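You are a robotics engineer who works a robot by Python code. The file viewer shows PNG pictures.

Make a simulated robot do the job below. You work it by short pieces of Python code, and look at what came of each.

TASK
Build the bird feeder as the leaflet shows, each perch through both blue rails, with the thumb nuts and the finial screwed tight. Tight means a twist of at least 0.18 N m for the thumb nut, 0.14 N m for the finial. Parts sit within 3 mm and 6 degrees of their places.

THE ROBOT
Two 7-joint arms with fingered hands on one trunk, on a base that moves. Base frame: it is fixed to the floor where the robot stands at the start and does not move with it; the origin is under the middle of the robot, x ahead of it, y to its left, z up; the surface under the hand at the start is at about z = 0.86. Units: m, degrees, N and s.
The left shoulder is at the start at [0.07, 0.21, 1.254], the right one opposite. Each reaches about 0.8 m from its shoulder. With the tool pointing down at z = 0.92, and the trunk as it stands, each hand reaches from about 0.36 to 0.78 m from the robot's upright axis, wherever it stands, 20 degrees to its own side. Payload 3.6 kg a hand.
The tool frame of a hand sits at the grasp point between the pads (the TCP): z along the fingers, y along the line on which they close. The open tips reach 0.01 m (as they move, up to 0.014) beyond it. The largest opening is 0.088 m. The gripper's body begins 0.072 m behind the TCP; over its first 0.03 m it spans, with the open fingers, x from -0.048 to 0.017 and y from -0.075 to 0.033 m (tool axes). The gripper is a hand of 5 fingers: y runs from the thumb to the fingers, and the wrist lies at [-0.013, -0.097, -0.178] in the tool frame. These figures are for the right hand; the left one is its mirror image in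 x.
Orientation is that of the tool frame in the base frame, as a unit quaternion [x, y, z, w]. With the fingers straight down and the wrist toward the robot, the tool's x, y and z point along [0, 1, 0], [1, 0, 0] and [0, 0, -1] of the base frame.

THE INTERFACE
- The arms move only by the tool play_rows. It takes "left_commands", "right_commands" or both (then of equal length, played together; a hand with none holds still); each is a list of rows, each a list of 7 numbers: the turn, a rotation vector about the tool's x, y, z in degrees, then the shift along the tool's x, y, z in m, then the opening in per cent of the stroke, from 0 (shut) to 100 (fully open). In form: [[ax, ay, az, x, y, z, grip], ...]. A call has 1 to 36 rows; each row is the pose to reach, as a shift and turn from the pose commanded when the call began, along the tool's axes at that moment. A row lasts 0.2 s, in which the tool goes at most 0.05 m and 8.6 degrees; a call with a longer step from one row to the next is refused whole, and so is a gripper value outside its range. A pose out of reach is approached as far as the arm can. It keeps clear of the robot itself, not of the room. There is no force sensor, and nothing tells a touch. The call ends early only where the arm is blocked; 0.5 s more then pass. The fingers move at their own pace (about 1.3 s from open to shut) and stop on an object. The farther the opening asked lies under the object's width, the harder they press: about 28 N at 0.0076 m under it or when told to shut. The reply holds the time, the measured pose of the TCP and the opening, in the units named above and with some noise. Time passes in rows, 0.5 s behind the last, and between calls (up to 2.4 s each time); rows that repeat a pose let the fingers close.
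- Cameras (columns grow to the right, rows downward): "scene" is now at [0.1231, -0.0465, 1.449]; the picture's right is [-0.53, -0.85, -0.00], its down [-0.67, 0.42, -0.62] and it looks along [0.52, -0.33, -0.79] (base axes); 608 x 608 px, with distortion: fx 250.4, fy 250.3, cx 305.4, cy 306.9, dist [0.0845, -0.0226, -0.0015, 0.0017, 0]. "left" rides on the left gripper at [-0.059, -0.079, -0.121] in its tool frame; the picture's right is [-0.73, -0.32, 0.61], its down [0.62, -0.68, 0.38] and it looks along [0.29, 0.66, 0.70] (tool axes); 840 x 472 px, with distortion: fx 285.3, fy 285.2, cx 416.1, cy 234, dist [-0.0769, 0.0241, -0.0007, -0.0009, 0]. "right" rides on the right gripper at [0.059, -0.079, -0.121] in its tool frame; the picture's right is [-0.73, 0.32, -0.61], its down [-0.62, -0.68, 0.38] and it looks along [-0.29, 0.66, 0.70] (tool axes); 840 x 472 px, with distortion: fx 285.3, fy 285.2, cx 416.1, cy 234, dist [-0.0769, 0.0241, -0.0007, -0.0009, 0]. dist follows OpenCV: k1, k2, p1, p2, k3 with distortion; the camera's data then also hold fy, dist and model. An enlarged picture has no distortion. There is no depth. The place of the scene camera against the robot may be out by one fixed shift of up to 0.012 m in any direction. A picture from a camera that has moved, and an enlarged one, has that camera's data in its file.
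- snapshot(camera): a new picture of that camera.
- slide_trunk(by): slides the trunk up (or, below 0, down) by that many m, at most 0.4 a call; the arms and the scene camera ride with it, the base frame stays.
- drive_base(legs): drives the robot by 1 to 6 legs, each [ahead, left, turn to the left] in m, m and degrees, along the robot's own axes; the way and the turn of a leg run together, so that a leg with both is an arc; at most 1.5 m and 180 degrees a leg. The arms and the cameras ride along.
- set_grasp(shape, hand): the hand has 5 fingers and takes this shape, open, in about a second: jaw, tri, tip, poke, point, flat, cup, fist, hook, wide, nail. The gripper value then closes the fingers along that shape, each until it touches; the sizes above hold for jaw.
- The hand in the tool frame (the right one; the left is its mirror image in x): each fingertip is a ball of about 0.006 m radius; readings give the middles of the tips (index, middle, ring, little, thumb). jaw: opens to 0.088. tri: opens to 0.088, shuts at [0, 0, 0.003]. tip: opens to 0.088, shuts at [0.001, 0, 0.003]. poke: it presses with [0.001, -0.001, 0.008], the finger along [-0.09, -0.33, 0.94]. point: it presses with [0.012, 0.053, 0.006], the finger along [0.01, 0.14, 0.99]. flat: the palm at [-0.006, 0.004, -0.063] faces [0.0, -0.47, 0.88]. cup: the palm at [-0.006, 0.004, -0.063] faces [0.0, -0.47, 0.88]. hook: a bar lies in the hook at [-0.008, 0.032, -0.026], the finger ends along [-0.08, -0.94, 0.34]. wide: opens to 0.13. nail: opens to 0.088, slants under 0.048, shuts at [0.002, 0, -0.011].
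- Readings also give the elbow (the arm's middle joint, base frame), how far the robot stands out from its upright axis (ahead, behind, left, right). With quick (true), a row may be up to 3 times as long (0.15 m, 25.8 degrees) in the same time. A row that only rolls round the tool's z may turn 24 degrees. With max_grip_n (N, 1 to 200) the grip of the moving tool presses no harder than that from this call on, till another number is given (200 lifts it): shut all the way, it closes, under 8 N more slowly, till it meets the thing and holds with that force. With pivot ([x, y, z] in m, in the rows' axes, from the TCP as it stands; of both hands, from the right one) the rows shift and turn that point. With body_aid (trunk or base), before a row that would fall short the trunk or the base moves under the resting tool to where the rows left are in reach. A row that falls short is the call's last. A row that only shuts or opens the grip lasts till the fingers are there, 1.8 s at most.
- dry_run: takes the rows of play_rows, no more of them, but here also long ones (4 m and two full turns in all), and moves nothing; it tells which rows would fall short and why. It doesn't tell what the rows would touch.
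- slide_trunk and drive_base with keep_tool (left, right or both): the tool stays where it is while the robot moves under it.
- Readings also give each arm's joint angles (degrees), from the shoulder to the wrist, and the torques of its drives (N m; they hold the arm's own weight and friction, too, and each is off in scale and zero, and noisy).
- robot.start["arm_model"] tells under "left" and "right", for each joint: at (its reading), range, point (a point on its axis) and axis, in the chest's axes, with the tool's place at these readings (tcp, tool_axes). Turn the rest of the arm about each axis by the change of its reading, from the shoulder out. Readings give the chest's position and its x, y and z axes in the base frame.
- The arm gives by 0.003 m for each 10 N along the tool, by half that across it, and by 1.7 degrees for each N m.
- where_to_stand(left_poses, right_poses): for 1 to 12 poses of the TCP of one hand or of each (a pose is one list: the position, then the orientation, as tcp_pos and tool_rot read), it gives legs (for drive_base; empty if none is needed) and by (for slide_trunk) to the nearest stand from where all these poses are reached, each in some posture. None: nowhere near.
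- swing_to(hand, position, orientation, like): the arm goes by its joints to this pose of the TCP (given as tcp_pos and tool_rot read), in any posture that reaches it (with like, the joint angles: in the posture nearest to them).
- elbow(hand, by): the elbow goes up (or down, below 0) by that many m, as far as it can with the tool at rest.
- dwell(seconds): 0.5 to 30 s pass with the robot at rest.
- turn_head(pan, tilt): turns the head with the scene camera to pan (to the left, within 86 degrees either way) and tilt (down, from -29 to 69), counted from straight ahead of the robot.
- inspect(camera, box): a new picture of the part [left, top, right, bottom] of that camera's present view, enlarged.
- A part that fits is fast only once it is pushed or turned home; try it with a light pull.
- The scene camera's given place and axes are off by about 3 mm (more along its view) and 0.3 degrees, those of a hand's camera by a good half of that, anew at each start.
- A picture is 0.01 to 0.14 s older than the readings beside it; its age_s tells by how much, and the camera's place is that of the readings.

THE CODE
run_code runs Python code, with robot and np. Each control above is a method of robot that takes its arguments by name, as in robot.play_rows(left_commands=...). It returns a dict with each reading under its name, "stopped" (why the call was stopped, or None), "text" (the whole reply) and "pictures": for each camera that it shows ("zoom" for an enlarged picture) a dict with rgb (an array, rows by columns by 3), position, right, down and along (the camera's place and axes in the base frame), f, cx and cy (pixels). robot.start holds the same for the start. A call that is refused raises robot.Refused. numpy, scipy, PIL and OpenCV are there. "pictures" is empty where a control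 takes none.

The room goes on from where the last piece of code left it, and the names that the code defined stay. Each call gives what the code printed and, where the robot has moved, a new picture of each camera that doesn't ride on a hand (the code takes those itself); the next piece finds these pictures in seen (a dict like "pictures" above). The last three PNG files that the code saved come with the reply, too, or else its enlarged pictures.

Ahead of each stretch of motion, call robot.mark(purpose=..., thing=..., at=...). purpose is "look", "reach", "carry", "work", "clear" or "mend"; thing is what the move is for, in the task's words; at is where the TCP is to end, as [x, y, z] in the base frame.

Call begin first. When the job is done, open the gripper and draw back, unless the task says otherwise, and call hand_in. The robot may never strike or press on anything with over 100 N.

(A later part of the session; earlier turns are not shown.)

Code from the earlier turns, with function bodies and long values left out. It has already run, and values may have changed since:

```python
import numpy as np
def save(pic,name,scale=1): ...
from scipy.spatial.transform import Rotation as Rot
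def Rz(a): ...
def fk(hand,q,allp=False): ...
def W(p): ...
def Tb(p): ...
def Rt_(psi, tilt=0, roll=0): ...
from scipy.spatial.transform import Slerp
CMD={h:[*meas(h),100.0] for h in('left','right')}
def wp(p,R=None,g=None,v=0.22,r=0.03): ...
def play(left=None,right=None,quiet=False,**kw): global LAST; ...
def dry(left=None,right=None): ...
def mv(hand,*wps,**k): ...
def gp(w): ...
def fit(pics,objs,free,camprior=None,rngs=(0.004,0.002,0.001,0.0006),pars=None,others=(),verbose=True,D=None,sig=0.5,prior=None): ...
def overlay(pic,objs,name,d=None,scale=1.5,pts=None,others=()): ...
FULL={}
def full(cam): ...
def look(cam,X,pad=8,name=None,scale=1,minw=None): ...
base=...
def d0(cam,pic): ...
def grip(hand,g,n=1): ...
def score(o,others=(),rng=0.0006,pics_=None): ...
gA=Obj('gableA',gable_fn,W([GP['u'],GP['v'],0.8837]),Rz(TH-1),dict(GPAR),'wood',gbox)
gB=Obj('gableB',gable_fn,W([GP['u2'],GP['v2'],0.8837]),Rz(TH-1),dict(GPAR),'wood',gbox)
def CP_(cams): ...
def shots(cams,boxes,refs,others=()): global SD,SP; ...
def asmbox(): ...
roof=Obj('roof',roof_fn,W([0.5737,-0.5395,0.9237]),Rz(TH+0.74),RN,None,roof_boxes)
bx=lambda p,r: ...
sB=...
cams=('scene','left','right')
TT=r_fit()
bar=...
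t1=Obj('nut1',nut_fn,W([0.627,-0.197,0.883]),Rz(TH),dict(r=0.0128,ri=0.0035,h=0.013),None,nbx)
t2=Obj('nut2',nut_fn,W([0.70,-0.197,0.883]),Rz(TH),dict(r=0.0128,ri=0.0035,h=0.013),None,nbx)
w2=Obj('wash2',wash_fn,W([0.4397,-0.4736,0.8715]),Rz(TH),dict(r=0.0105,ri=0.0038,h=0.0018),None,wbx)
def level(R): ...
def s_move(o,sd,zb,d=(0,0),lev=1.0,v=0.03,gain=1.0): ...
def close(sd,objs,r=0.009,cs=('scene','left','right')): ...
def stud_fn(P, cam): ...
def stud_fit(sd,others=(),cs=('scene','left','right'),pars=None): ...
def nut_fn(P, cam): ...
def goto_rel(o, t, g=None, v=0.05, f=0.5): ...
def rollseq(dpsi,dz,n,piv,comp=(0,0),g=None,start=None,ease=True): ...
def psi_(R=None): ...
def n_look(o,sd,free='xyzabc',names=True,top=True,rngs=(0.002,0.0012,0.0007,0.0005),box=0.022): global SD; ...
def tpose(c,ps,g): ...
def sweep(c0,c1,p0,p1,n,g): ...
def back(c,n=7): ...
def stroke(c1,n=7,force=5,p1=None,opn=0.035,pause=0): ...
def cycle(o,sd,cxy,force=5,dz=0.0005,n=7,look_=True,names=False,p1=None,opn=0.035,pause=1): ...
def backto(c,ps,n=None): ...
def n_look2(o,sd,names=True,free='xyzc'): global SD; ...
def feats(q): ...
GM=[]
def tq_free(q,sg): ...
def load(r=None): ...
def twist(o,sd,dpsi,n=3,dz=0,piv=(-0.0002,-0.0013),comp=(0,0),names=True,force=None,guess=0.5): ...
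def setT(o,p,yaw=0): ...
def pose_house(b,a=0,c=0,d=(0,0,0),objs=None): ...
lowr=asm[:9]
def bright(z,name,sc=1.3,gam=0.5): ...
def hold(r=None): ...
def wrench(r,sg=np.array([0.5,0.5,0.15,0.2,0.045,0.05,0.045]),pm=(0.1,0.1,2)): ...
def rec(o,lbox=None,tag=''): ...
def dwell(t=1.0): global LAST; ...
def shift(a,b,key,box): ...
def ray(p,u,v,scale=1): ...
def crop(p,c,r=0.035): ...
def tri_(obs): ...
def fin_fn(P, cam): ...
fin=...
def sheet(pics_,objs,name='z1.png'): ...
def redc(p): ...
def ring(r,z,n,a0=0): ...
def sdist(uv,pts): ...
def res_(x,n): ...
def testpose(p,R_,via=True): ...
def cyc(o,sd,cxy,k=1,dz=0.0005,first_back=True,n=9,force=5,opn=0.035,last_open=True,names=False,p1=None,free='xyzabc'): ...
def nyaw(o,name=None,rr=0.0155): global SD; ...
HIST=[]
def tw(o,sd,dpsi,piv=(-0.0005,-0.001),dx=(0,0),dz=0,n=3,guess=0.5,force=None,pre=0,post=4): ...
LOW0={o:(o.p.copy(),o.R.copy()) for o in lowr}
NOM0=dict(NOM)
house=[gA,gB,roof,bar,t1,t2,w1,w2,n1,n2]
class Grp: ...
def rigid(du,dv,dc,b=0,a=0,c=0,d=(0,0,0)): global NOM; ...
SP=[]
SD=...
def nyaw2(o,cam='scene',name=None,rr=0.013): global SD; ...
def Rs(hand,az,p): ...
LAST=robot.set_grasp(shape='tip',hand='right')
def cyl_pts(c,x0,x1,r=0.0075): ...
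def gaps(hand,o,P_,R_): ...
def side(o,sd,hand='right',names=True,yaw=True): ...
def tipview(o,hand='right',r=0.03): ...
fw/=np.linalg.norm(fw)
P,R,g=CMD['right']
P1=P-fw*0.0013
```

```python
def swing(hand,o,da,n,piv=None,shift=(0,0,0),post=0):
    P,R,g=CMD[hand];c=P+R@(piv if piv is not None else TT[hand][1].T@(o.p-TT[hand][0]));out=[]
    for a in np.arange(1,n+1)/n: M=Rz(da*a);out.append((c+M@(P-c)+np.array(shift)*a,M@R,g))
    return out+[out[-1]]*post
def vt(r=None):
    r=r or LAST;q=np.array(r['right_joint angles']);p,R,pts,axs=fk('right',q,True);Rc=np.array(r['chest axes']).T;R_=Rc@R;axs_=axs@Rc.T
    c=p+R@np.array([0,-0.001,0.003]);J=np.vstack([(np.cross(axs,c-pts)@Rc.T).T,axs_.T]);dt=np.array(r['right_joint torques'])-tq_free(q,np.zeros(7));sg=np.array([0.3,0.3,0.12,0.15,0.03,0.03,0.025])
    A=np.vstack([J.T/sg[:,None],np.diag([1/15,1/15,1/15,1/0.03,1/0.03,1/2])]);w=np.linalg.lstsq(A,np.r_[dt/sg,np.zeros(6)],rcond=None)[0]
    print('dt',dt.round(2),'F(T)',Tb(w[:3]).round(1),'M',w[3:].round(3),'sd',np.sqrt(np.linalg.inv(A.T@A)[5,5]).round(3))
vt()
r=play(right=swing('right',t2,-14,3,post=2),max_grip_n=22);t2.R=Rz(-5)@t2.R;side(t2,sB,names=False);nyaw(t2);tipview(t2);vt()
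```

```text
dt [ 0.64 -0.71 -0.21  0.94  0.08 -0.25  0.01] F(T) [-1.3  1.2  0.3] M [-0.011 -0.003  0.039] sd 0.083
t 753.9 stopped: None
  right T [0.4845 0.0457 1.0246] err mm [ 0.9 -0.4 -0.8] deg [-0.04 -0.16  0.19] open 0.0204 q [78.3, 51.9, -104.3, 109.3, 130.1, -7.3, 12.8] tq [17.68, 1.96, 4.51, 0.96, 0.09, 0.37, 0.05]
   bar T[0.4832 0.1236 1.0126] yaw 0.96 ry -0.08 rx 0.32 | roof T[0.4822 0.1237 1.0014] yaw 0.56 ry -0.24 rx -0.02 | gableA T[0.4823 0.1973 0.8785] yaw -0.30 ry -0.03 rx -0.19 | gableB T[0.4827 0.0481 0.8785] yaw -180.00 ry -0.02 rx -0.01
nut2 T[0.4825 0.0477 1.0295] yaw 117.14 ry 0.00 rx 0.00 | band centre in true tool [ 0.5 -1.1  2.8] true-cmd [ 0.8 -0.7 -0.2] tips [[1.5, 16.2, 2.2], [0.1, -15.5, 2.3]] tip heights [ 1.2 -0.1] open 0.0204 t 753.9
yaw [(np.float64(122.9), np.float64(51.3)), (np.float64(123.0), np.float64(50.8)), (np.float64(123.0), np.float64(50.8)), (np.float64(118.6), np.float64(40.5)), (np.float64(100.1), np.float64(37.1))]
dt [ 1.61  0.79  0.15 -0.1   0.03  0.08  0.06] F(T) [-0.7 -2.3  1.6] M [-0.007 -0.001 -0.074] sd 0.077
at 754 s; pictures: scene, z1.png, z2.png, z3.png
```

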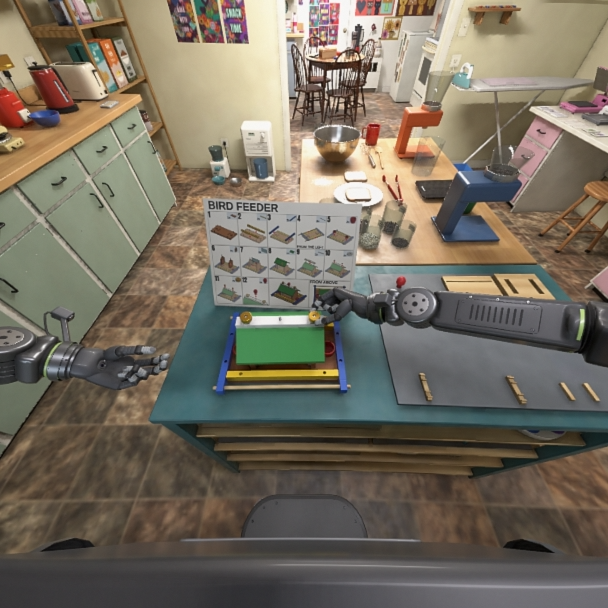

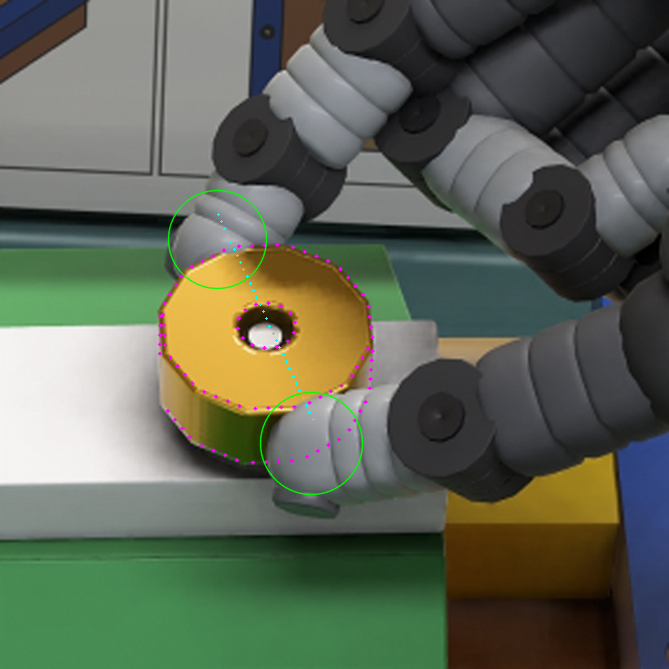

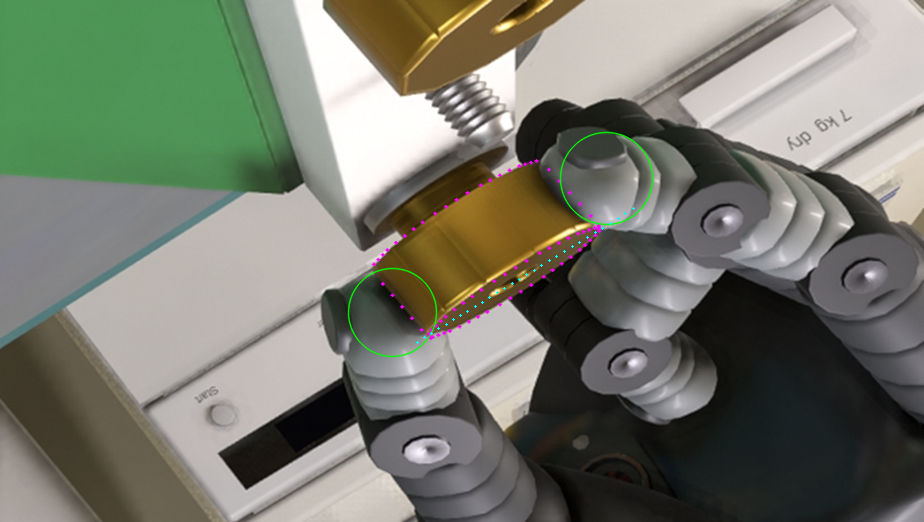

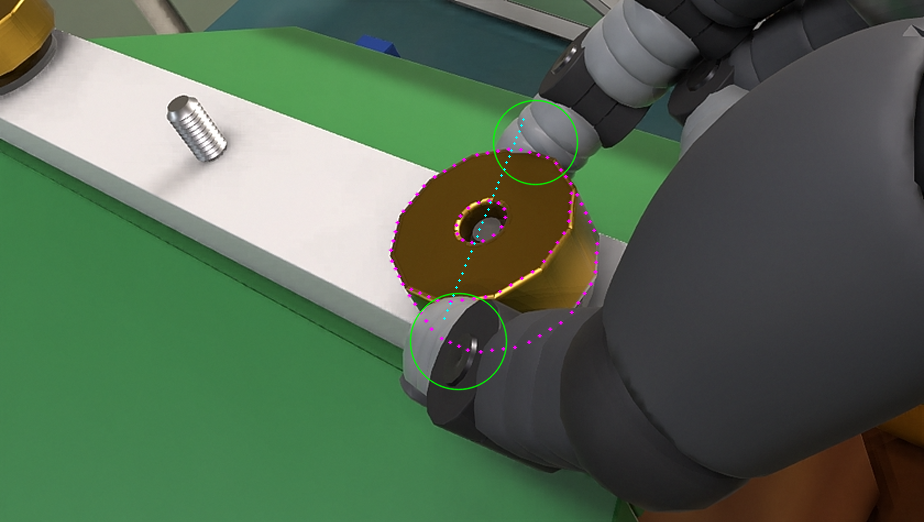

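```python
CMD['right'][2]=gp(0.0135);s=swing('right',t2,-16,4,post=1)
r=play(right=s,max_grip_n=25);side(t2,sB,names=False);nyaw(t2);tipview(t2);vt()
```

```text
t 755.6 stopped: None
  right T [0.4835 0.0449 1.025 ] err mm [ 0.5 -0.8 -0.4] deg [-0.26  0.12  0.21] open 0.0182 q [100.1, 45.1, -134.3, 120.3, 144.9, 24.9, 14.7] tq [16.78, -1.07, 3.87, 0.2, -0.1, 0.51, 0.03]
   bar T[0.4839 0.1238 1.0122] yaw 0.71 ry -0.32 rx 0.42 | roof T[0.4826 0.1235 1.0014] yaw 0.26 ry -0.24 rx 0.00 | gableA T[0.4826 0.1973 0.8785] yaw -0.30 ry 0.30 rx -0.17 | gableB T[0.4828 0.0483 0.8785] yaw -180.00 ry -0.09 rx 0.20
nut2 T[0.4823 0.0475 1.0295] yaw 122.88 ry 0.00 rx 0.00 | band centre in true tool [ 0.5 -0.6  2.8] true-cmd [ 0.  -0.8 -0.1] tips [[1.4, 16.2, 4.0], [-0.5, -15.0, 1.6]] tip heights [ 0.2 -0.2] open 0.0182 t 755.6
yaw [(np.float64(121.1), np.float64(51.6)), (np.float64(120.9), np.float64(51.2)), (np.float64(121.1), np.float64(51.0)), (np.float64(116.7), np.float64(35.5)), (np.float64(139.7), np.float64(31.7))]
dt [ 0.93 -0.39  0.2  -0.46  0.09  0.2   0.04] F(T) [ 1.5  1.1 -0.5] M [-0.001  0.01  -0.064] sd 0.067
at 756 s; pictures: scene, z1.png, z2.png, z3.png
```

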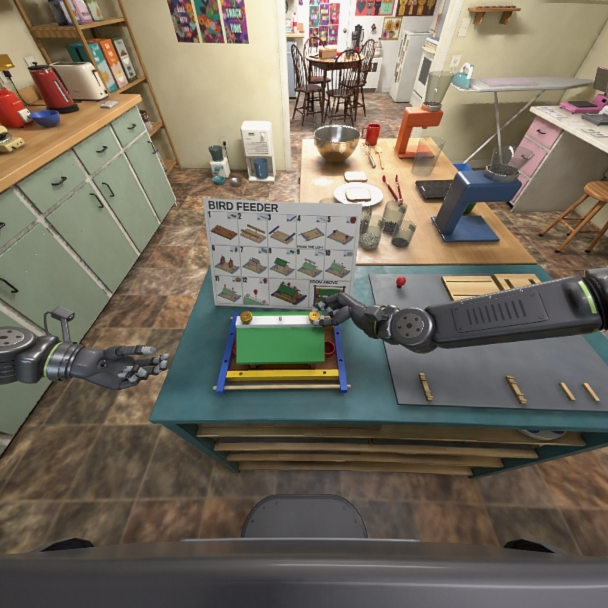

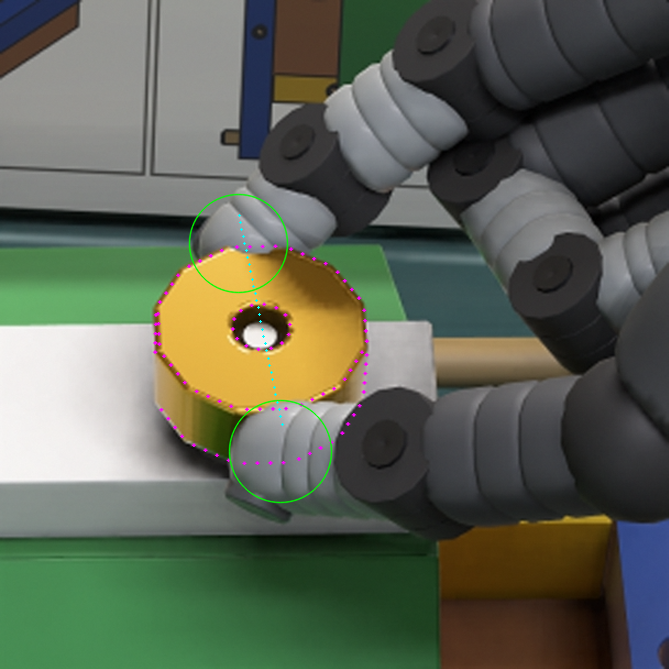

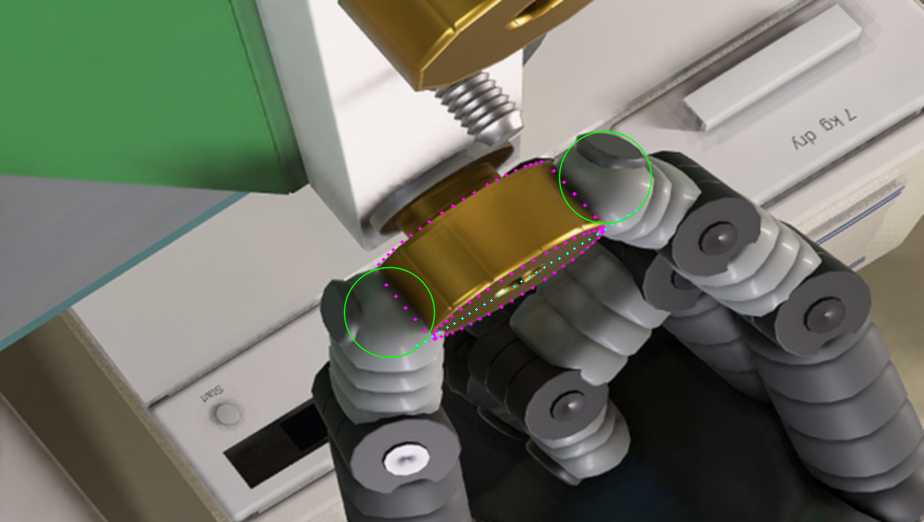

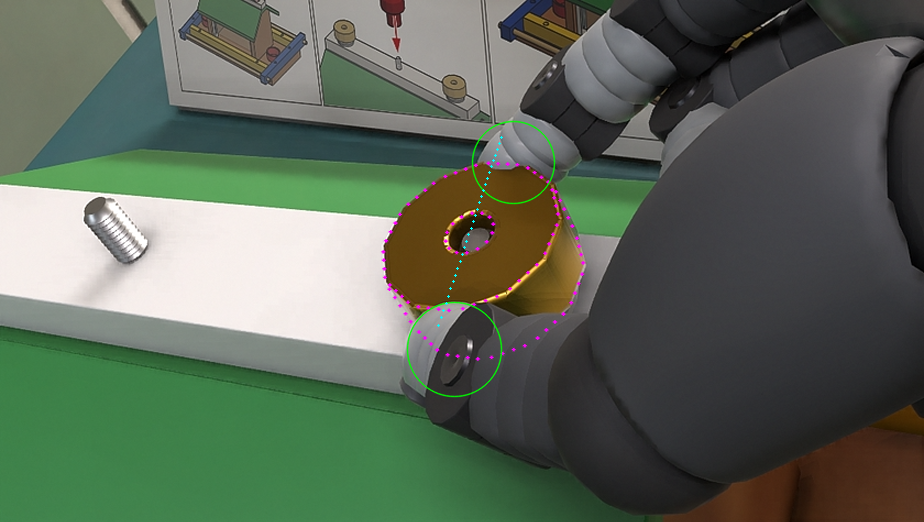

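```python
print(robot.start['arm_model']['right'] if isinstance(robot.start['arm_model']['right'],dict) and False else '',[l for l in LAST['text'].split('\n') if 'allow' in l])
s=swing('right',t2,-20,3,post=0);r=dry(right=s)
if 'every row' in r['text']:
    r=play(right=s,max_grip_n=26);t2.R=Rz(-5)@t2.R;side(t2,sB,names=False);nyaw(t2);tipview(t2);vt()
```

```text
["right joints allow a turn about the tool's z of: [20.0, -20.0]"]
every row is in reach
right fingertips at the last pose, as now bent (base frame): [[0.486, -0.119, 1.024], [0.442, -0.149, 1.043], [0.433, -0.157, 1.034], [0.427, -0.165, 1.028], [0.461, -0.103, 1.024]]
t 757.0 stopped: None
  right T [0.4831 0.0443 1.0249] err mm [ 1.1 -1.2 -0.5] deg [-0.14 -0.16  0.29] open 0.0143 q [101.0, 37.2, -138.0, 129.2, 163.6, 55.9, 10.4] tq [16.04, -1.9, 3.99, 0.84, -0.47, 0.16, -0.02]
   bar T[0.4848 0.1248 1.0119] yaw 2.02 ry -0.00 rx 0.32 | roof T[0.4834 0.1228 1.0015] yaw 0.65 ry -0.11 rx -1.02 | gableA T[0.4826 0.1973 0.8785] yaw -0.30 ry 0.18 rx -0.21 | gableB T[0.4828 0.0483 0.8785] yaw -180.00 ry -0.06 rx 0.20
nut2 T[0.4822 0.0475 1.029 ] yaw 116.09 ry 0.00 rx 0.00 | band centre in true tool [ 2.6 -0.9  7.6] true-cmd [-1.3 -5.8 -0.1] tips [[3.7, 0.0, -2.2], [5.5, -4.6, 0.0]] tip heights [5.9 6.3] open 0.0143 t 757.0
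yaw [(np.float64(117.8), np.float64(12.7)), (np.float64(94.4), np.float64(12.3)), (np.float64(114.8), np.float64(11.4)), (np.float64(114.1), np.float64(11.2)), (np.float64(121.9), np.float64(10.9))]
dt [ 0.24 -1.57  0.85 -0.17 -0.07 -0.12 -0.01] F(T) [ 2.4  4.3 -1.5] M [-0.042 -0.001 -0.137] sd 0.075
at 757 s; pictures: scene, z1.png, z2.png, z3.png
```

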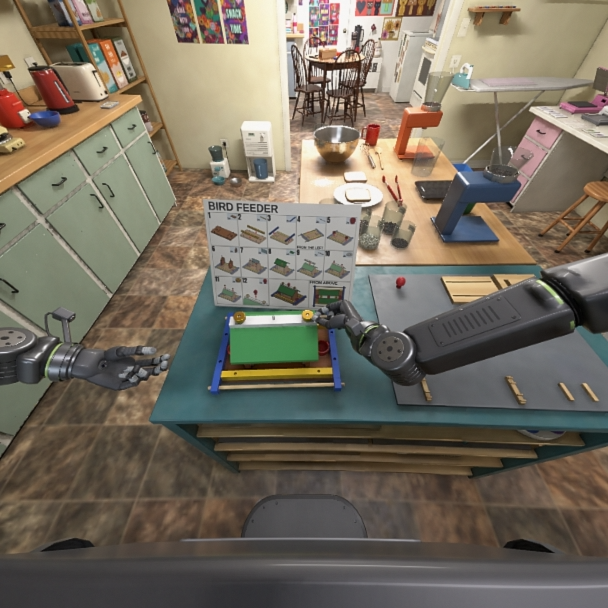

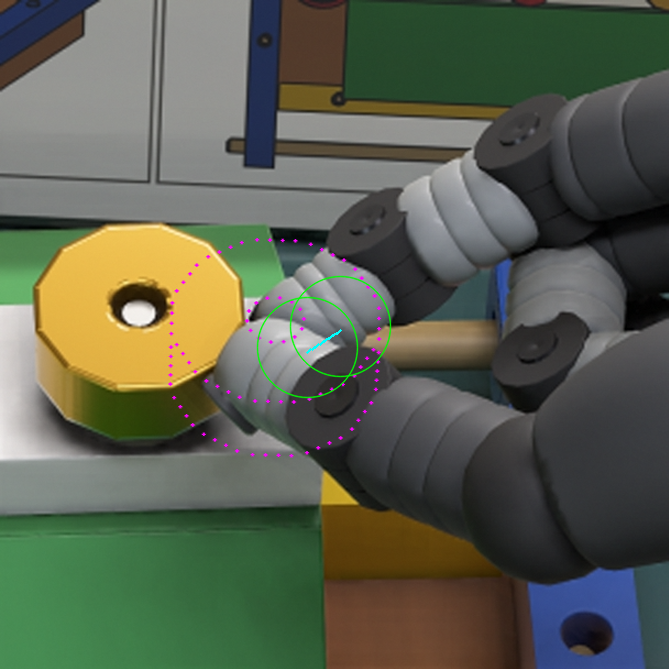

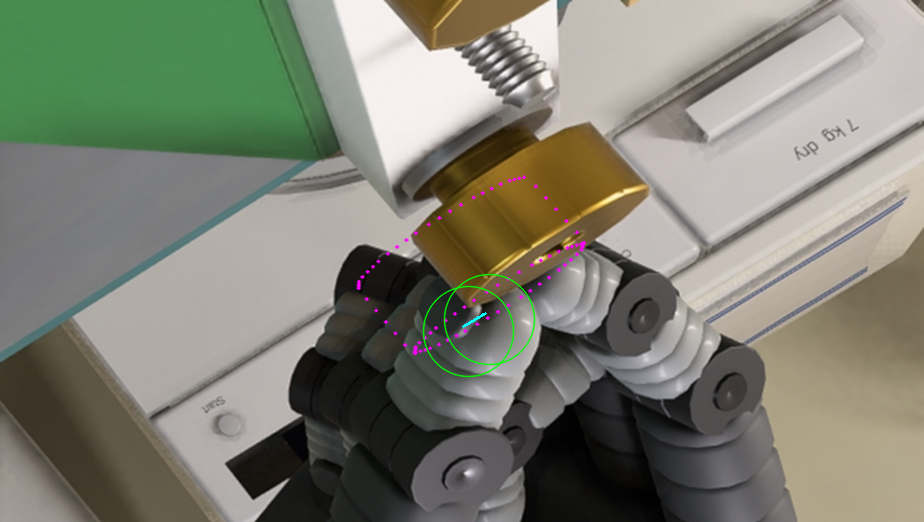

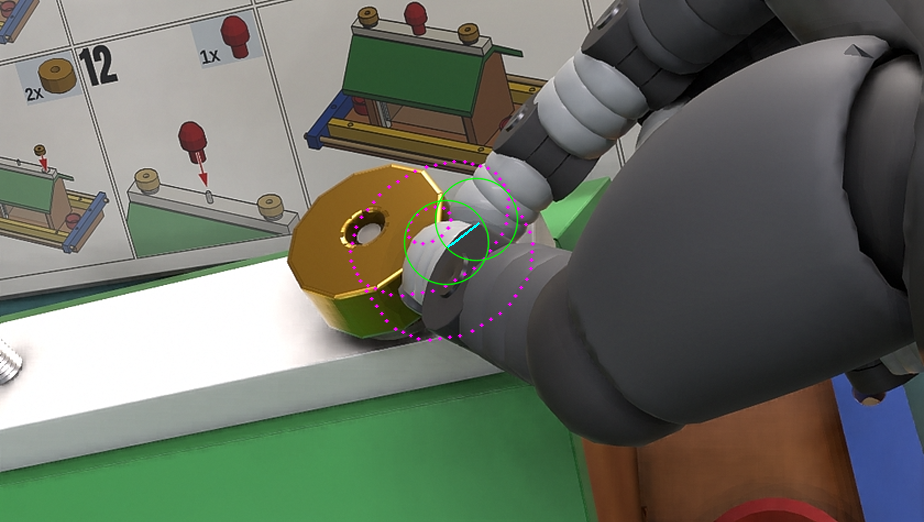

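```python
print(LAST['right_fingertips'])
for c in cams: full(c)
b=np.vstack([asmbox(),bx(W([0.48,0.13,1.03]),0.03),bx(W([0.40,0.285,0.88]),0.02)])
look('scene',b,name='z1.png',scale=1.4); look('left',b,name='z2.png',scale=1.3); save(FULL['right'],'z3.png',1.4)
```

```text
[[0.0037, 0.0, -0.0022], [-0.0072, -0.0016, -0.0487], [-0.0207, -0.0039, -0.0555], [-0.0302, -0.0035, -0.0604], [0.0055, -0.0046, 0.0]]
at 757 s; pictures: z1.png, z2.png, z3.png
```

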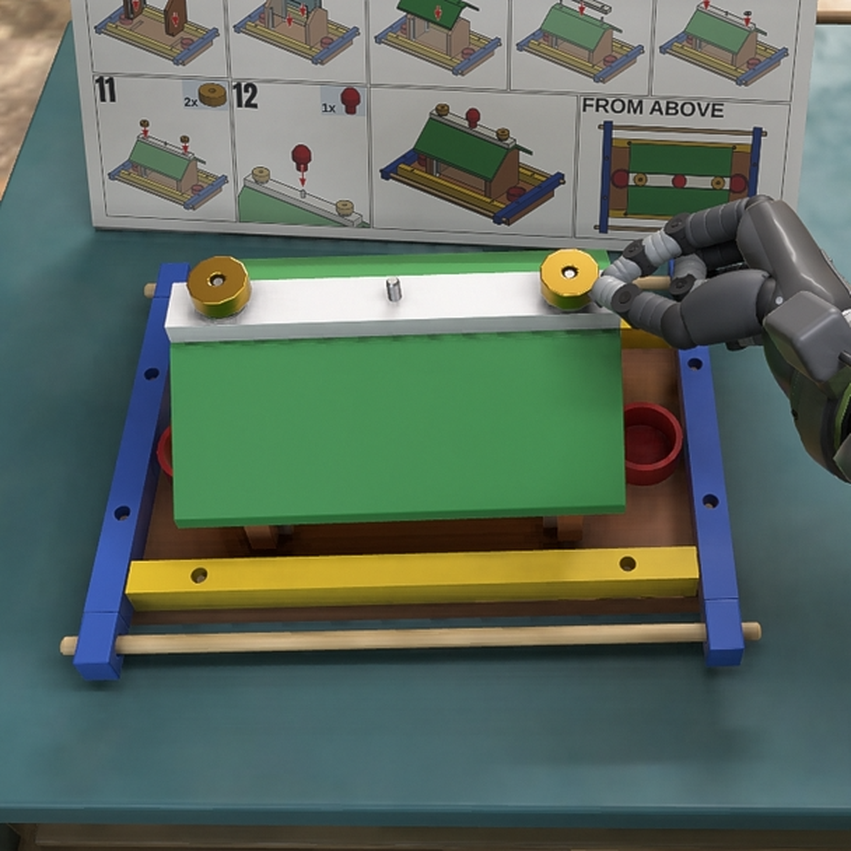

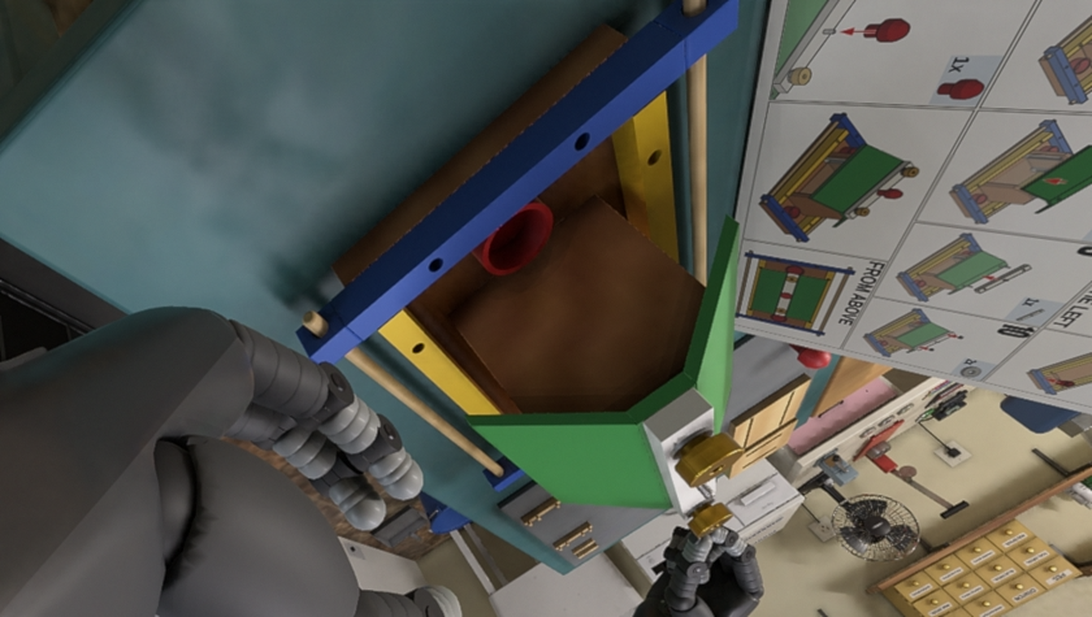

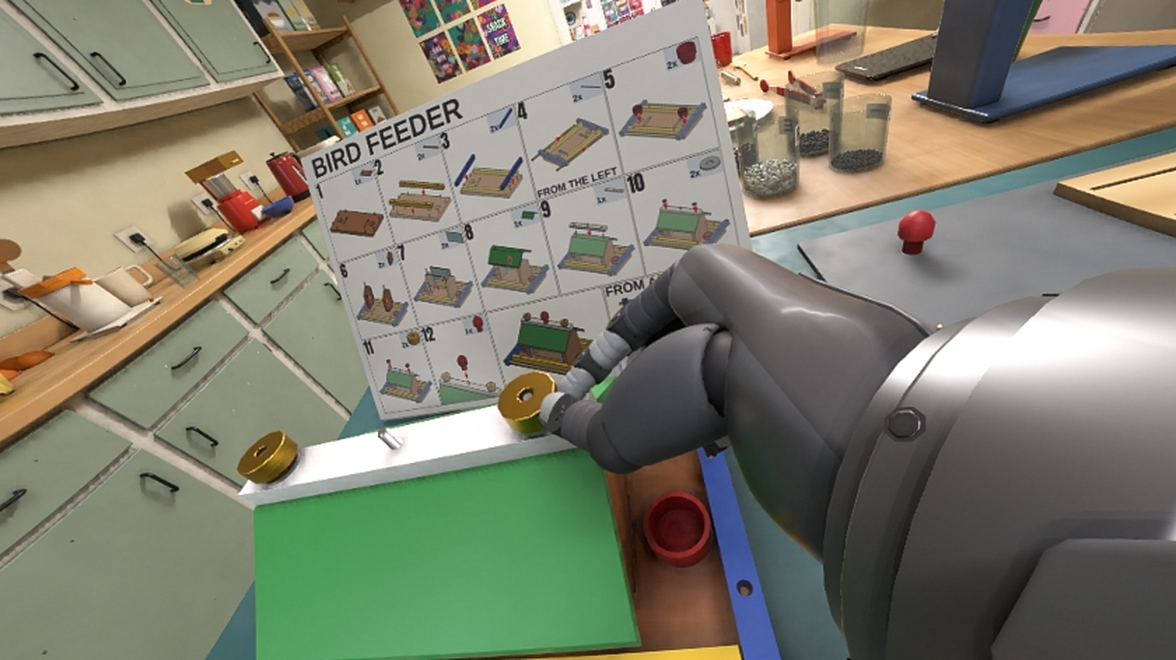

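```python
P,R,g=CMD['right'];fw=R[:,2]*[1,1,0];fw/=np.linalg.norm(fw);P1=P-fw*0.016+[0,0,0.012]
robot.mark(purpose="mend",thing="right thumb nut (draw back after it slipped from the pinch)",at=P1.tolist())
s=mv('right',wp(P-fw*0.008+[0,0,0.002],R,g,v=0.03,r=0.004),wp(P1,R,gp(0.03),v=0.04));r=play(right=s,max_grip_n=10);print(LAST['right_fingertips'])
def refit(guess,b_=None):
    global SP,SD,LOW0,NOM0
    for c in cams: full(c)
    b=np.vstack([asmbox(),bx(W([0.48,0.13,1.03]),0.03),bx(W([0.40,0.29,0.88]),0.02)]);SP=[];SD={}
    for c in cams:
        z=look(c,b,pad=10);SP.append((z,c));SD[c]=d0(c,z)
    SD['scene']=SD['scene']+np.array([0.0011,0.0001,-0.0004,0.0015,-0.0014,-0.003]);SD['left']=SD['left']+np.array([-0.0008,-0.0026,0.0002,0.0021,-0.0017,-0.0035])
    res=[]
    for du in guess[0]+np.arange(-0.004,0.0041,0.002):
      for dv in guess[1]+np.arange(-0.006,0.0061,0.002):
        for dc in guess[2]+np.array([-1,0,1]):
            rigid(du,dv,dc);res.append((sum(score(o,[roof],0.0012,SP[:2]) for o in lowr[1:7]),du,dv,dc))
    res.sort(reverse=True);_,du,dv,dc=res[0]
    for it in range(2):
        rigid(du,dv,dc);P0={o:o.p.copy() for o in lowr}
        fit(SP[:2],lowr,{o:'xy' for o in lowr},D=SD,rngs=(0.002,0.001,0.0006),verbose=False,others=[roof,gA,gB],prior={o:[.003,.003,1,1,1,1] for o in lowr})
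        A=[];y=[]
        for o in lowr[1:]:
            r_=Tb(P0[o]-P0[base]);d=Tb(o.p-P0[o]);A+=[[1,0,-r_[1]],[0,1,r_[0]]];y+=[d[0],d[1]]
        x=np.linalg.lstsq(np.array(A),np.array(y),rcond=None)[0];du+=x[0];dv+=x[1];dc+=np.degrees(x[2])
    print('shift',round(du,4),round(dv,4),round(dc,2),'resid mm',((np.array(y)-np.array(A)@x)*1000).round(1));rigid(du,dv,dc);return du,dv,dc
G=refit((0.0,0.020,1))
hb=bx(t2.p,0.025)
shots(cams,{c:[hb,np.vstack([asmbox(),bx(W([0.46,0.13,1.0]),0.03)])] for c in cams},lowr,others=[roof,gA,gB])
SD=fit(SP,lowr+house[:6],{gA:'xyab',gB:'xyab',roof:'xyzabc',bar:'xyzabc',t1:'xyz',t2:'xyz'},CP_(cams),D=SD,rngs=(0.003,0.002,0.001,0.0006),verbose=False,prior={q:[.0005,.0005,.0005,1,1,1] for q in(gA,gB)})
print(base,gA,gB,roof,bar,t1,t2,sep='\n')
for j,i in enumerate((1,3,4)): overlay(SP[i][0],lowr+house[:6],f'z{j+1}.png',SD[SP[i][1]],scale=1.3)
nyaw2(t2,'scene');nyaw2(t2,'right');nyaw2(t1,'scene')
```

```text
t 758.4 stopped: None
  right T [0.4772 0.0304 1.0369] err mm [ 0.2  0.  -0.5] deg [-0.1  -0.12  0.2 ] open 0.0301 q [102.8, 41.4, -138.3, 131.8, 163.6, 54.3, 8.5] tq [15.93, -0.22, 3.45, 0.7, -0.36, 0.2, 0.01]
[[0.0004, 0.0206, 0.0033], [-0.0077, -0.0027, -0.0397], [-0.0203, -0.0068, -0.0456], [-0.0308, -0.006, -0.0522], [0.0, -0.0219, 0.0019]]
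shift 0.0026 0.0235 0.8 resid mm [-0.2  0.   0.1  0.2 -0.2  0.7  0.2 -0.  -0.1  0.  -0.  -0.5 -0.3 -0.1  0.5 -0.2]
base T[0.4863 0.1363 0.8783] yaw 0.71 ry 0.00 rx 0.00
gableA T[0.485  0.2117 0.8785] yaw 0.50 ry -0.05 rx -0.24
gableB T[0.4871 0.0616 0.8785] yaw -179.20 ry -0.21 rx 0.66
roof T[0.4862 0.1382 1.0014] yaw 1.61 ry -0.20 rx 0.06
bar T[0.487  0.1383 1.0129] yaw 1.94 ry -0.31 rx 0.16
nut1 T[0.4848 0.2122 1.0297] yaw -35.20 ry 0.00 rx 0.00
nut2 T[0.4877 0.0624 1.0295] yaw 120.80 ry 0.00 rx 0.00
yaw scene [(np.float64(123.5), np.float64(47.4)), (np.float64(123.9), np.float64(43.5)), (np.float64(124.0), np.float64(43.5)), (np.float64(125.3), np.float64(42.9)), (np.float64(110.0), np.float64(36.9))]
yaw right [(np.float64(123.1), np.float64(55.2)), (np.float64(122.5), np.float64(54.2)), (np.float64(122.1), np.float64(53.9)), (np.float64(125.5), np.float64(52.6)), (np.float64(106.9), np.float64(44.9))]
yaw scene [(np.float64(-31.7), np.float64(54.3)), (np.float64(-31.7), np.float64(54.3)), (np.float64(-31.6), np.float64(54.2)), (np.float64(-31.9), np.float64(53.9)), (np.float64(-45.8), np.float64(38.8))]
at 758 s; pictures: scene, z1.png, z2.png, z3.png
```

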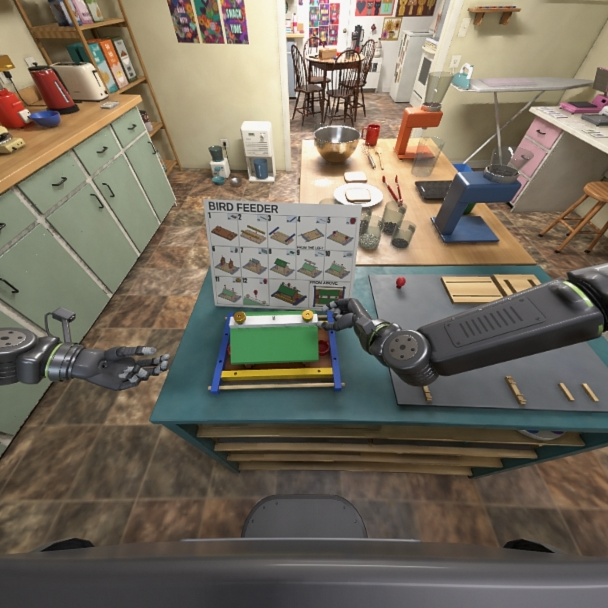

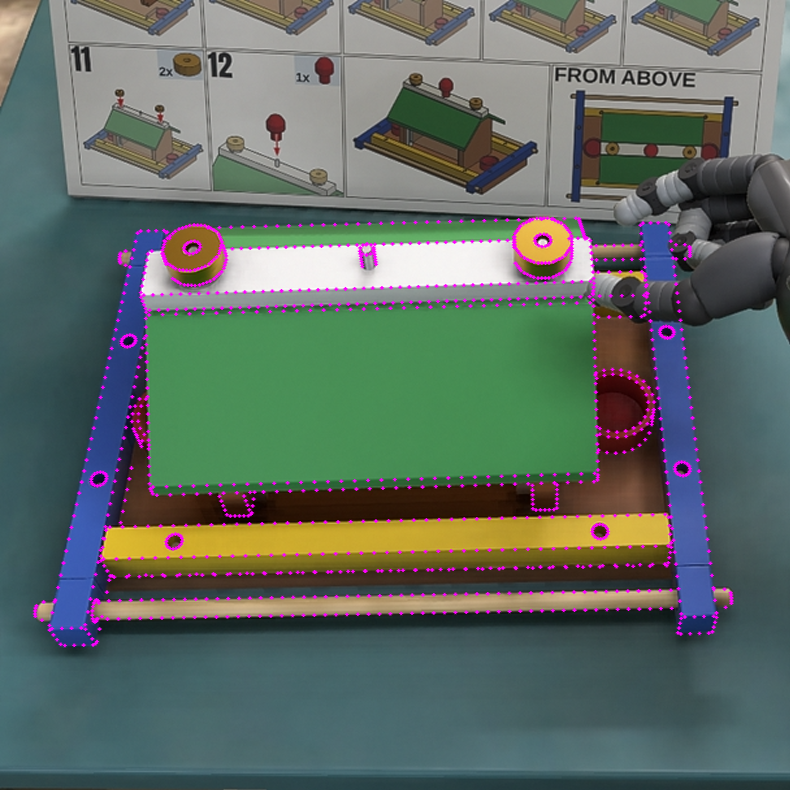

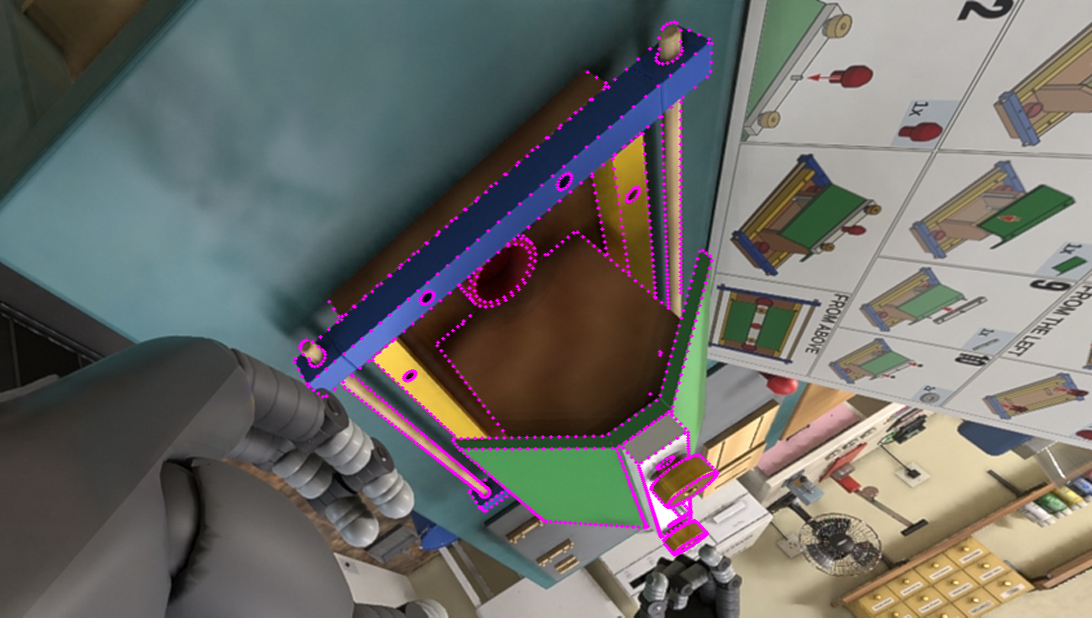

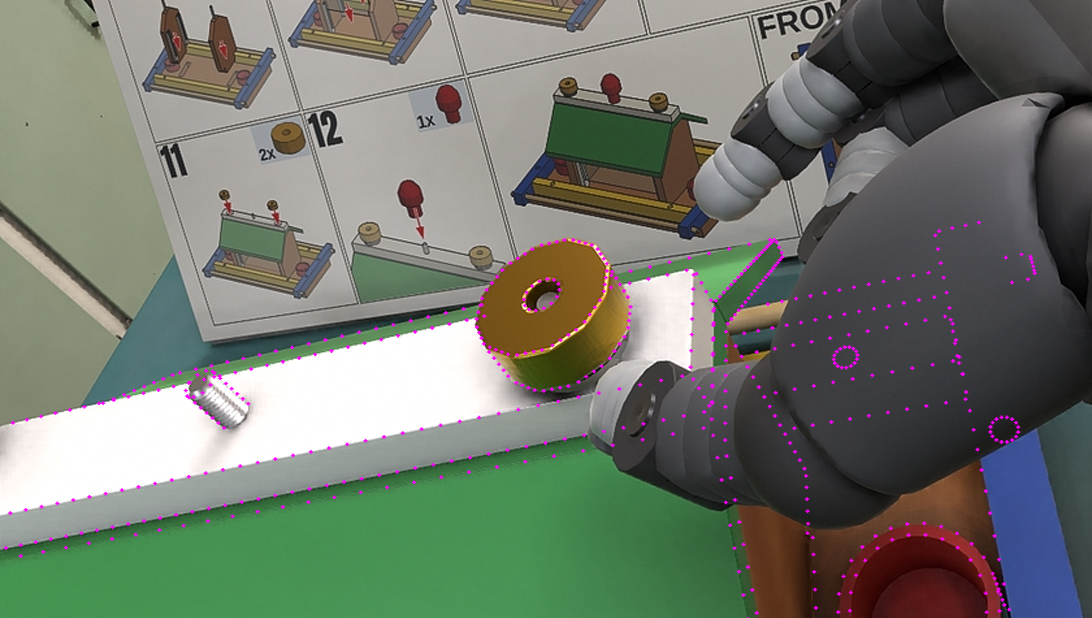

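```python
import inspect as _i
full('scene');save(FULL['scene'],'z1.png',1.6)
z=look('scene',bx(fin.p,0.03));overlay(z,[fin],'z2.png',SD.get('scene'),scale=1.2)
z=look('scene',bx(W([0.487,0.138,1.02]),0.09));save(z,'z3.png',1.4)
```

```text
at 758 s; pictures: z1.png, z2.png, z3.png
```

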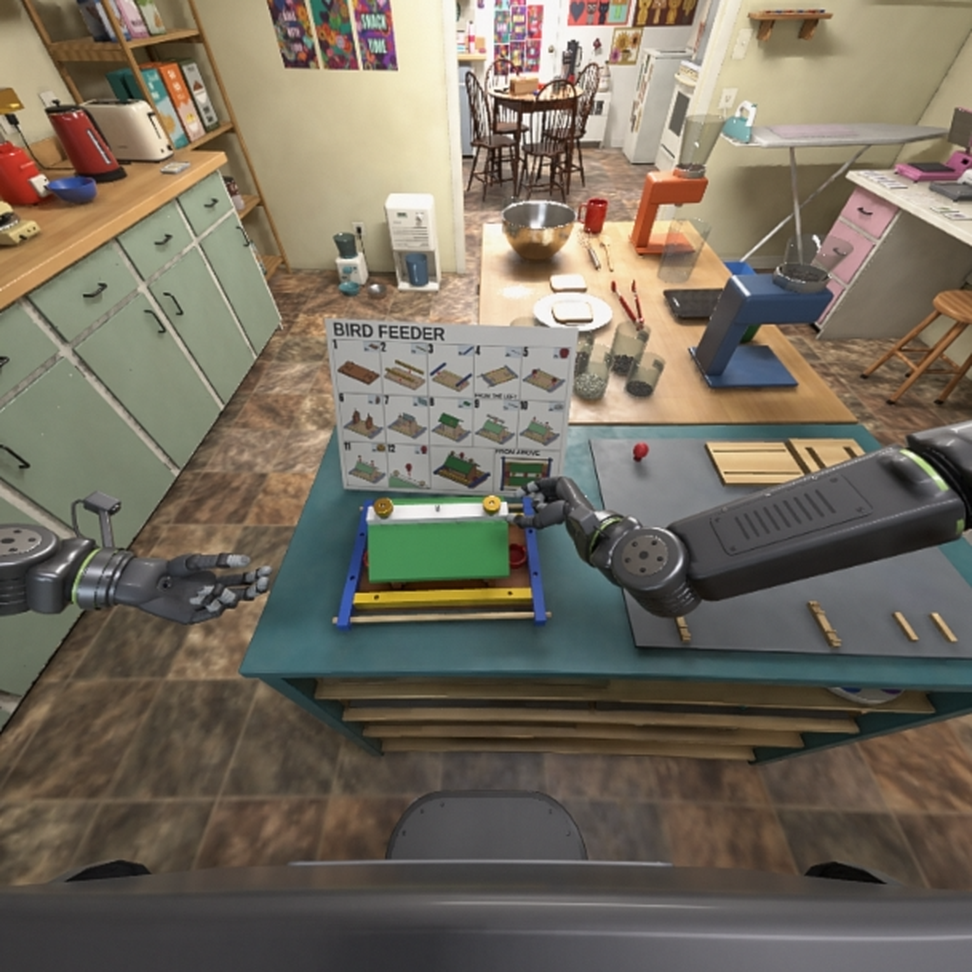

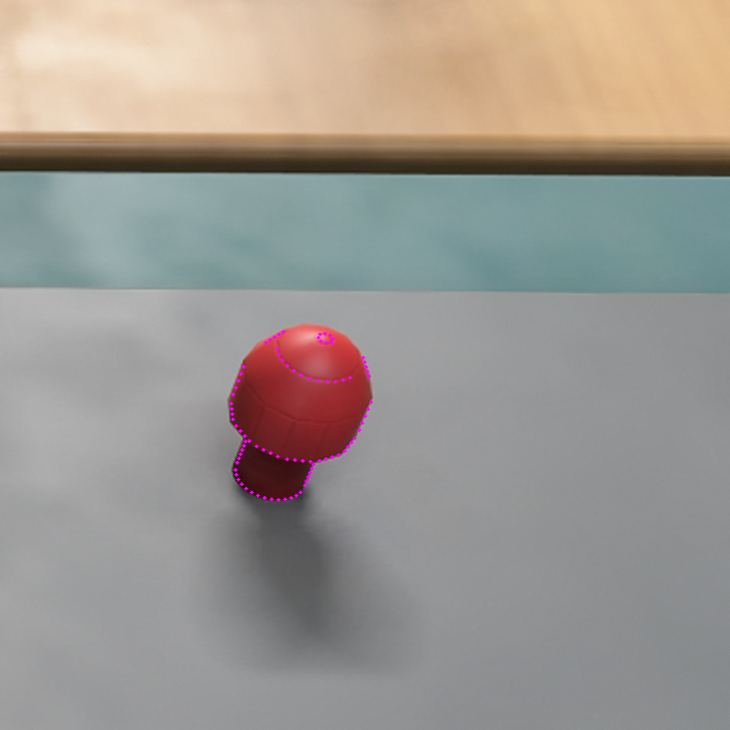

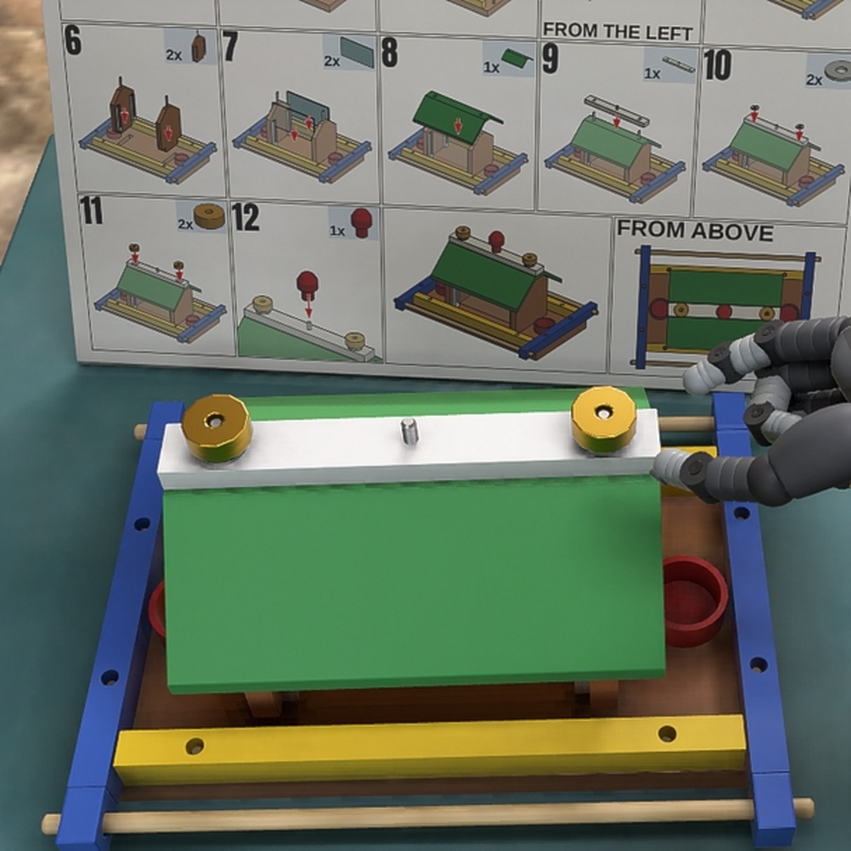

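```python
yw=lambda R:np.degrees(np.arctan2(*Tb(R[:,0])[[1,0]]))
for i,h in enumerate(HIST):
    r=h['r'];q=np.array(r['right_joint angles']);dt=np.array(r['right_joint torques'])-tq_free(q,np.zeros(7));ft=np.array(r['right_fingertips'])*1000
    print(i,r['time'],'v %.3f'%Tb(h['p'])[1],'psi %.0f'%h['psi'],'yaw %.1f'%yw(h['R']),'dt',dt.round(2),'op',r['right_opening'],'I',ft[0].round(1),'M',ft[1].round(1),'T',ft[4].round(1))
```

```text
0 701.5 v 0.038 psi 40 yaw -146.7 dt [ 1.39 -1.1   0.43  0.24 -0.    0.19  0.05] op 0.0176 I [ 7.3 14.4  2.5] M [-7.3 14.6  2.5] T [  0.4 -15.7   2.1]
1 703.2 v 0.038 psi 26 yaw -158.0 dt [ 1.69  0.25  0.58 -0.17 -0.04  0.15  0.07] op 0.0174 I [ 7.3 14.4  2.5] M [-7.3 14.6  2.5] T [ -0.9 -16.2   1.8]
2 704.9 v 0.038 psi 8 yaw -177.0 dt [ 1.63  0.15  0.44 -0.18 -0.11 -0.02  0.06] op 0.0162 I [ 7.9 14.7  2.9] M [-6.6 13.4  3.1] T [ -0.9 -16.2   1.8]
3 706.6 v 0.037 psi -14 yaw 163.6 dt [ 1.92  0.79 -0.44 -0.61 -0.03 -0.46  0.03] op 0.0162 I [ 7.9 14.7  2.9] M [-8.4 12.9  2.6] T [ -2.1 -16.1   2.5]
4 708.5 v 0.038 psi -32 yaw 144.7 dt [ 1.29  0.96  0.15 -0.3  -0.05 -0.19  0.15] op 0.015 I [ 5.5 13.2  2.9] M [-8.4 12.9  2.6] T [ -2.1 -16.1   2.5]
5 710.6 v 0.038 psi -47 yaw 136.9 dt [ 0.58  0.46  0.32 -0.26 -0.08  0.15  0.17] op 0.0145 I [ 7.  13.   2.6] M [-9.4 13.   3.1] T [ -2.8 -15.2   1.4]
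6 716.0 v 0.038 psi 22 yaw 135.9 dt [-1.6  -0.4  -0.8   0.39  0.23 -0.13  0.01] op 0.0151 I [ 8.9 11.2  3.4] M [-7.2 15.4  4.4] T [ -1.4 -15.5   1.5]
7 718.3 v 0.037 psi 10 yaw 116.9 dt [-0.74 -0.25 -0.84  0.24  0.34 -0.28  0.13] op 0.0125 I [ 8.9 11.2  3.4] M [-3.2 14.5  3. ] T [  5.4 -16.5   1.6]
8 720.0 v 0.038 psi 10 yaw 120.8 dt [ 0.24 -0.06 -0.15  0.05 -0.01  0.02 -0.01] op 0.0324 I [ 7.4 21.3  2.7] M [-7.5 22.1  3.2] T [  1.2 -21.8   1.9]
9 721.4 v 0.038 psi 10 yaw 120.6 dt [ 0.24 -0.18  0.31  0.18 -0.07  0.    0.07] op 0.0193 I [ 7.4 14.5  3.3] M [-9.  14.9  2.8] T [  0.2 -15.    1.9]
10 723.8 v 0.038 psi -2 yaw 120.1 dt [ 1.2   1.23 -0.06 -0.31 -0.07 -0.18  0.16] op 0.013 I [ 8.8 12.9  3.4] M [-11.1  12.5   3. ] T [ -2.2 -14.6   3. ]
11 726.6 v 0.036 psi -12 yaw 116.6 dt [-0.13 -0.52  0.6   0.57  0.07  0.32  0.05] op 0.0 I [ 5.2 -6.9 -2. ] M [ -9.6 -11.   -6.1] T [ 1.  18.2 -9.6]
at 758 s; pictures: none, as the robot has not moved
```

```python
print(t2,t2.par,bar.par,w2.par,GM[6][-1],[g[-1].round(3) for g in GM])
P,R,g=CMD['right']
for x in(-0.048,0.02):
    for y in(-0.057,0,0.062): print(x,y,Tb(P+R@[x,y,0.009]).round(4))
for ps in (39,9):
    Rg=Rt_(ps);pg=t2.p-Rg@np.array([-0.005,-0.001,0])+[0,0,0.022]
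    s=mv('right',wp(P+W([0,-0.005,0.03]),Slerp([0,1],Rot.from_matrix([R,Rg]))(0.3).as_matrix(),r=0.02),wp(pg,Rg,gp(0.04)))
    print(ps,len(s));r=dry(right=s)
```

```text
nut2 T[0.4877 0.0624 1.0295] yaw 120.80 ry 0.00 rx 0.00 {'r': 0.0128, 'ri': 0.0034, 'h': 0.0104, 'c': 0.0002, 'H': 0.0139} {'w': np.float64(0.011932394635397746), 'l': np.float64(0.0978143991786315), 'h': np.float64(0.011405473083855111), 'hv': 0.075, 'rh': np.float64(0.004358477678812621), 'r': 0.003, 'L': 0.012} {'r': 0.01, 'ri': 0.0036, 'h': 0.0019} 0.005584919736606527 [np.float64(0.121), np.float64(0.098), np.float64(0.035), np.float64(0.033), np.float64(-0.003), np.float64(0.003), np.float64(0.006)]
-0.048 -0.057 [0.4178 0.0326 0.9913]
-0.048 0 [0.472  0.015  0.9913]
-0.048 0.062 [ 0.531  -0.0042  0.9913]
0.02 -0.057 [0.4283 0.0649 1.0502]
0.02 0 [0.4825 0.0473 1.0502]
0.02 0.062 [0.5415 0.0281 1.0502]
39 13
right hand would fall short: row 3, 4, 5, 6, 7, 8, 9, 10, 11, 12, 13 (row 3: joint 3, 5 at its end (1 is at the shoulder); short by 0.006 m and 4.0 degrees; another posture of the arm reaches the last pose; with body_aid the robot looks for a place from which the rows are in reach)
right fingertips at the last pose, as now bent (base frame): [[0.501, -0.087, 1.048], [0.481, -0.102, 1.091], [0.482, -0.116, 1.097], [0.485, -0.125, 1.103], [0.46, -0.102, 1.049]]
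9 11
right hand would fall short: row 2, 3, 4, 5, 6, 7, 8, 9, 10, 11 (row 2: joint 3, 5 at its end (1 is at the shoulder); short by 0.008 m and 4.0 degrees; another posture of the arm reaches the last pose; with body_aid the robot looks for a place from which the rows are in reach)
right fingertips at the last pose, as now bent (base frame): [[0.504, -0.098, 1.048], [0.479, -0.102, 1.091], [0.474, -0.114, 1.097], [0.471, -0.124, 1.103], [0.462, -0.091, 1.049]]
at 758 s; pictures: scene
```

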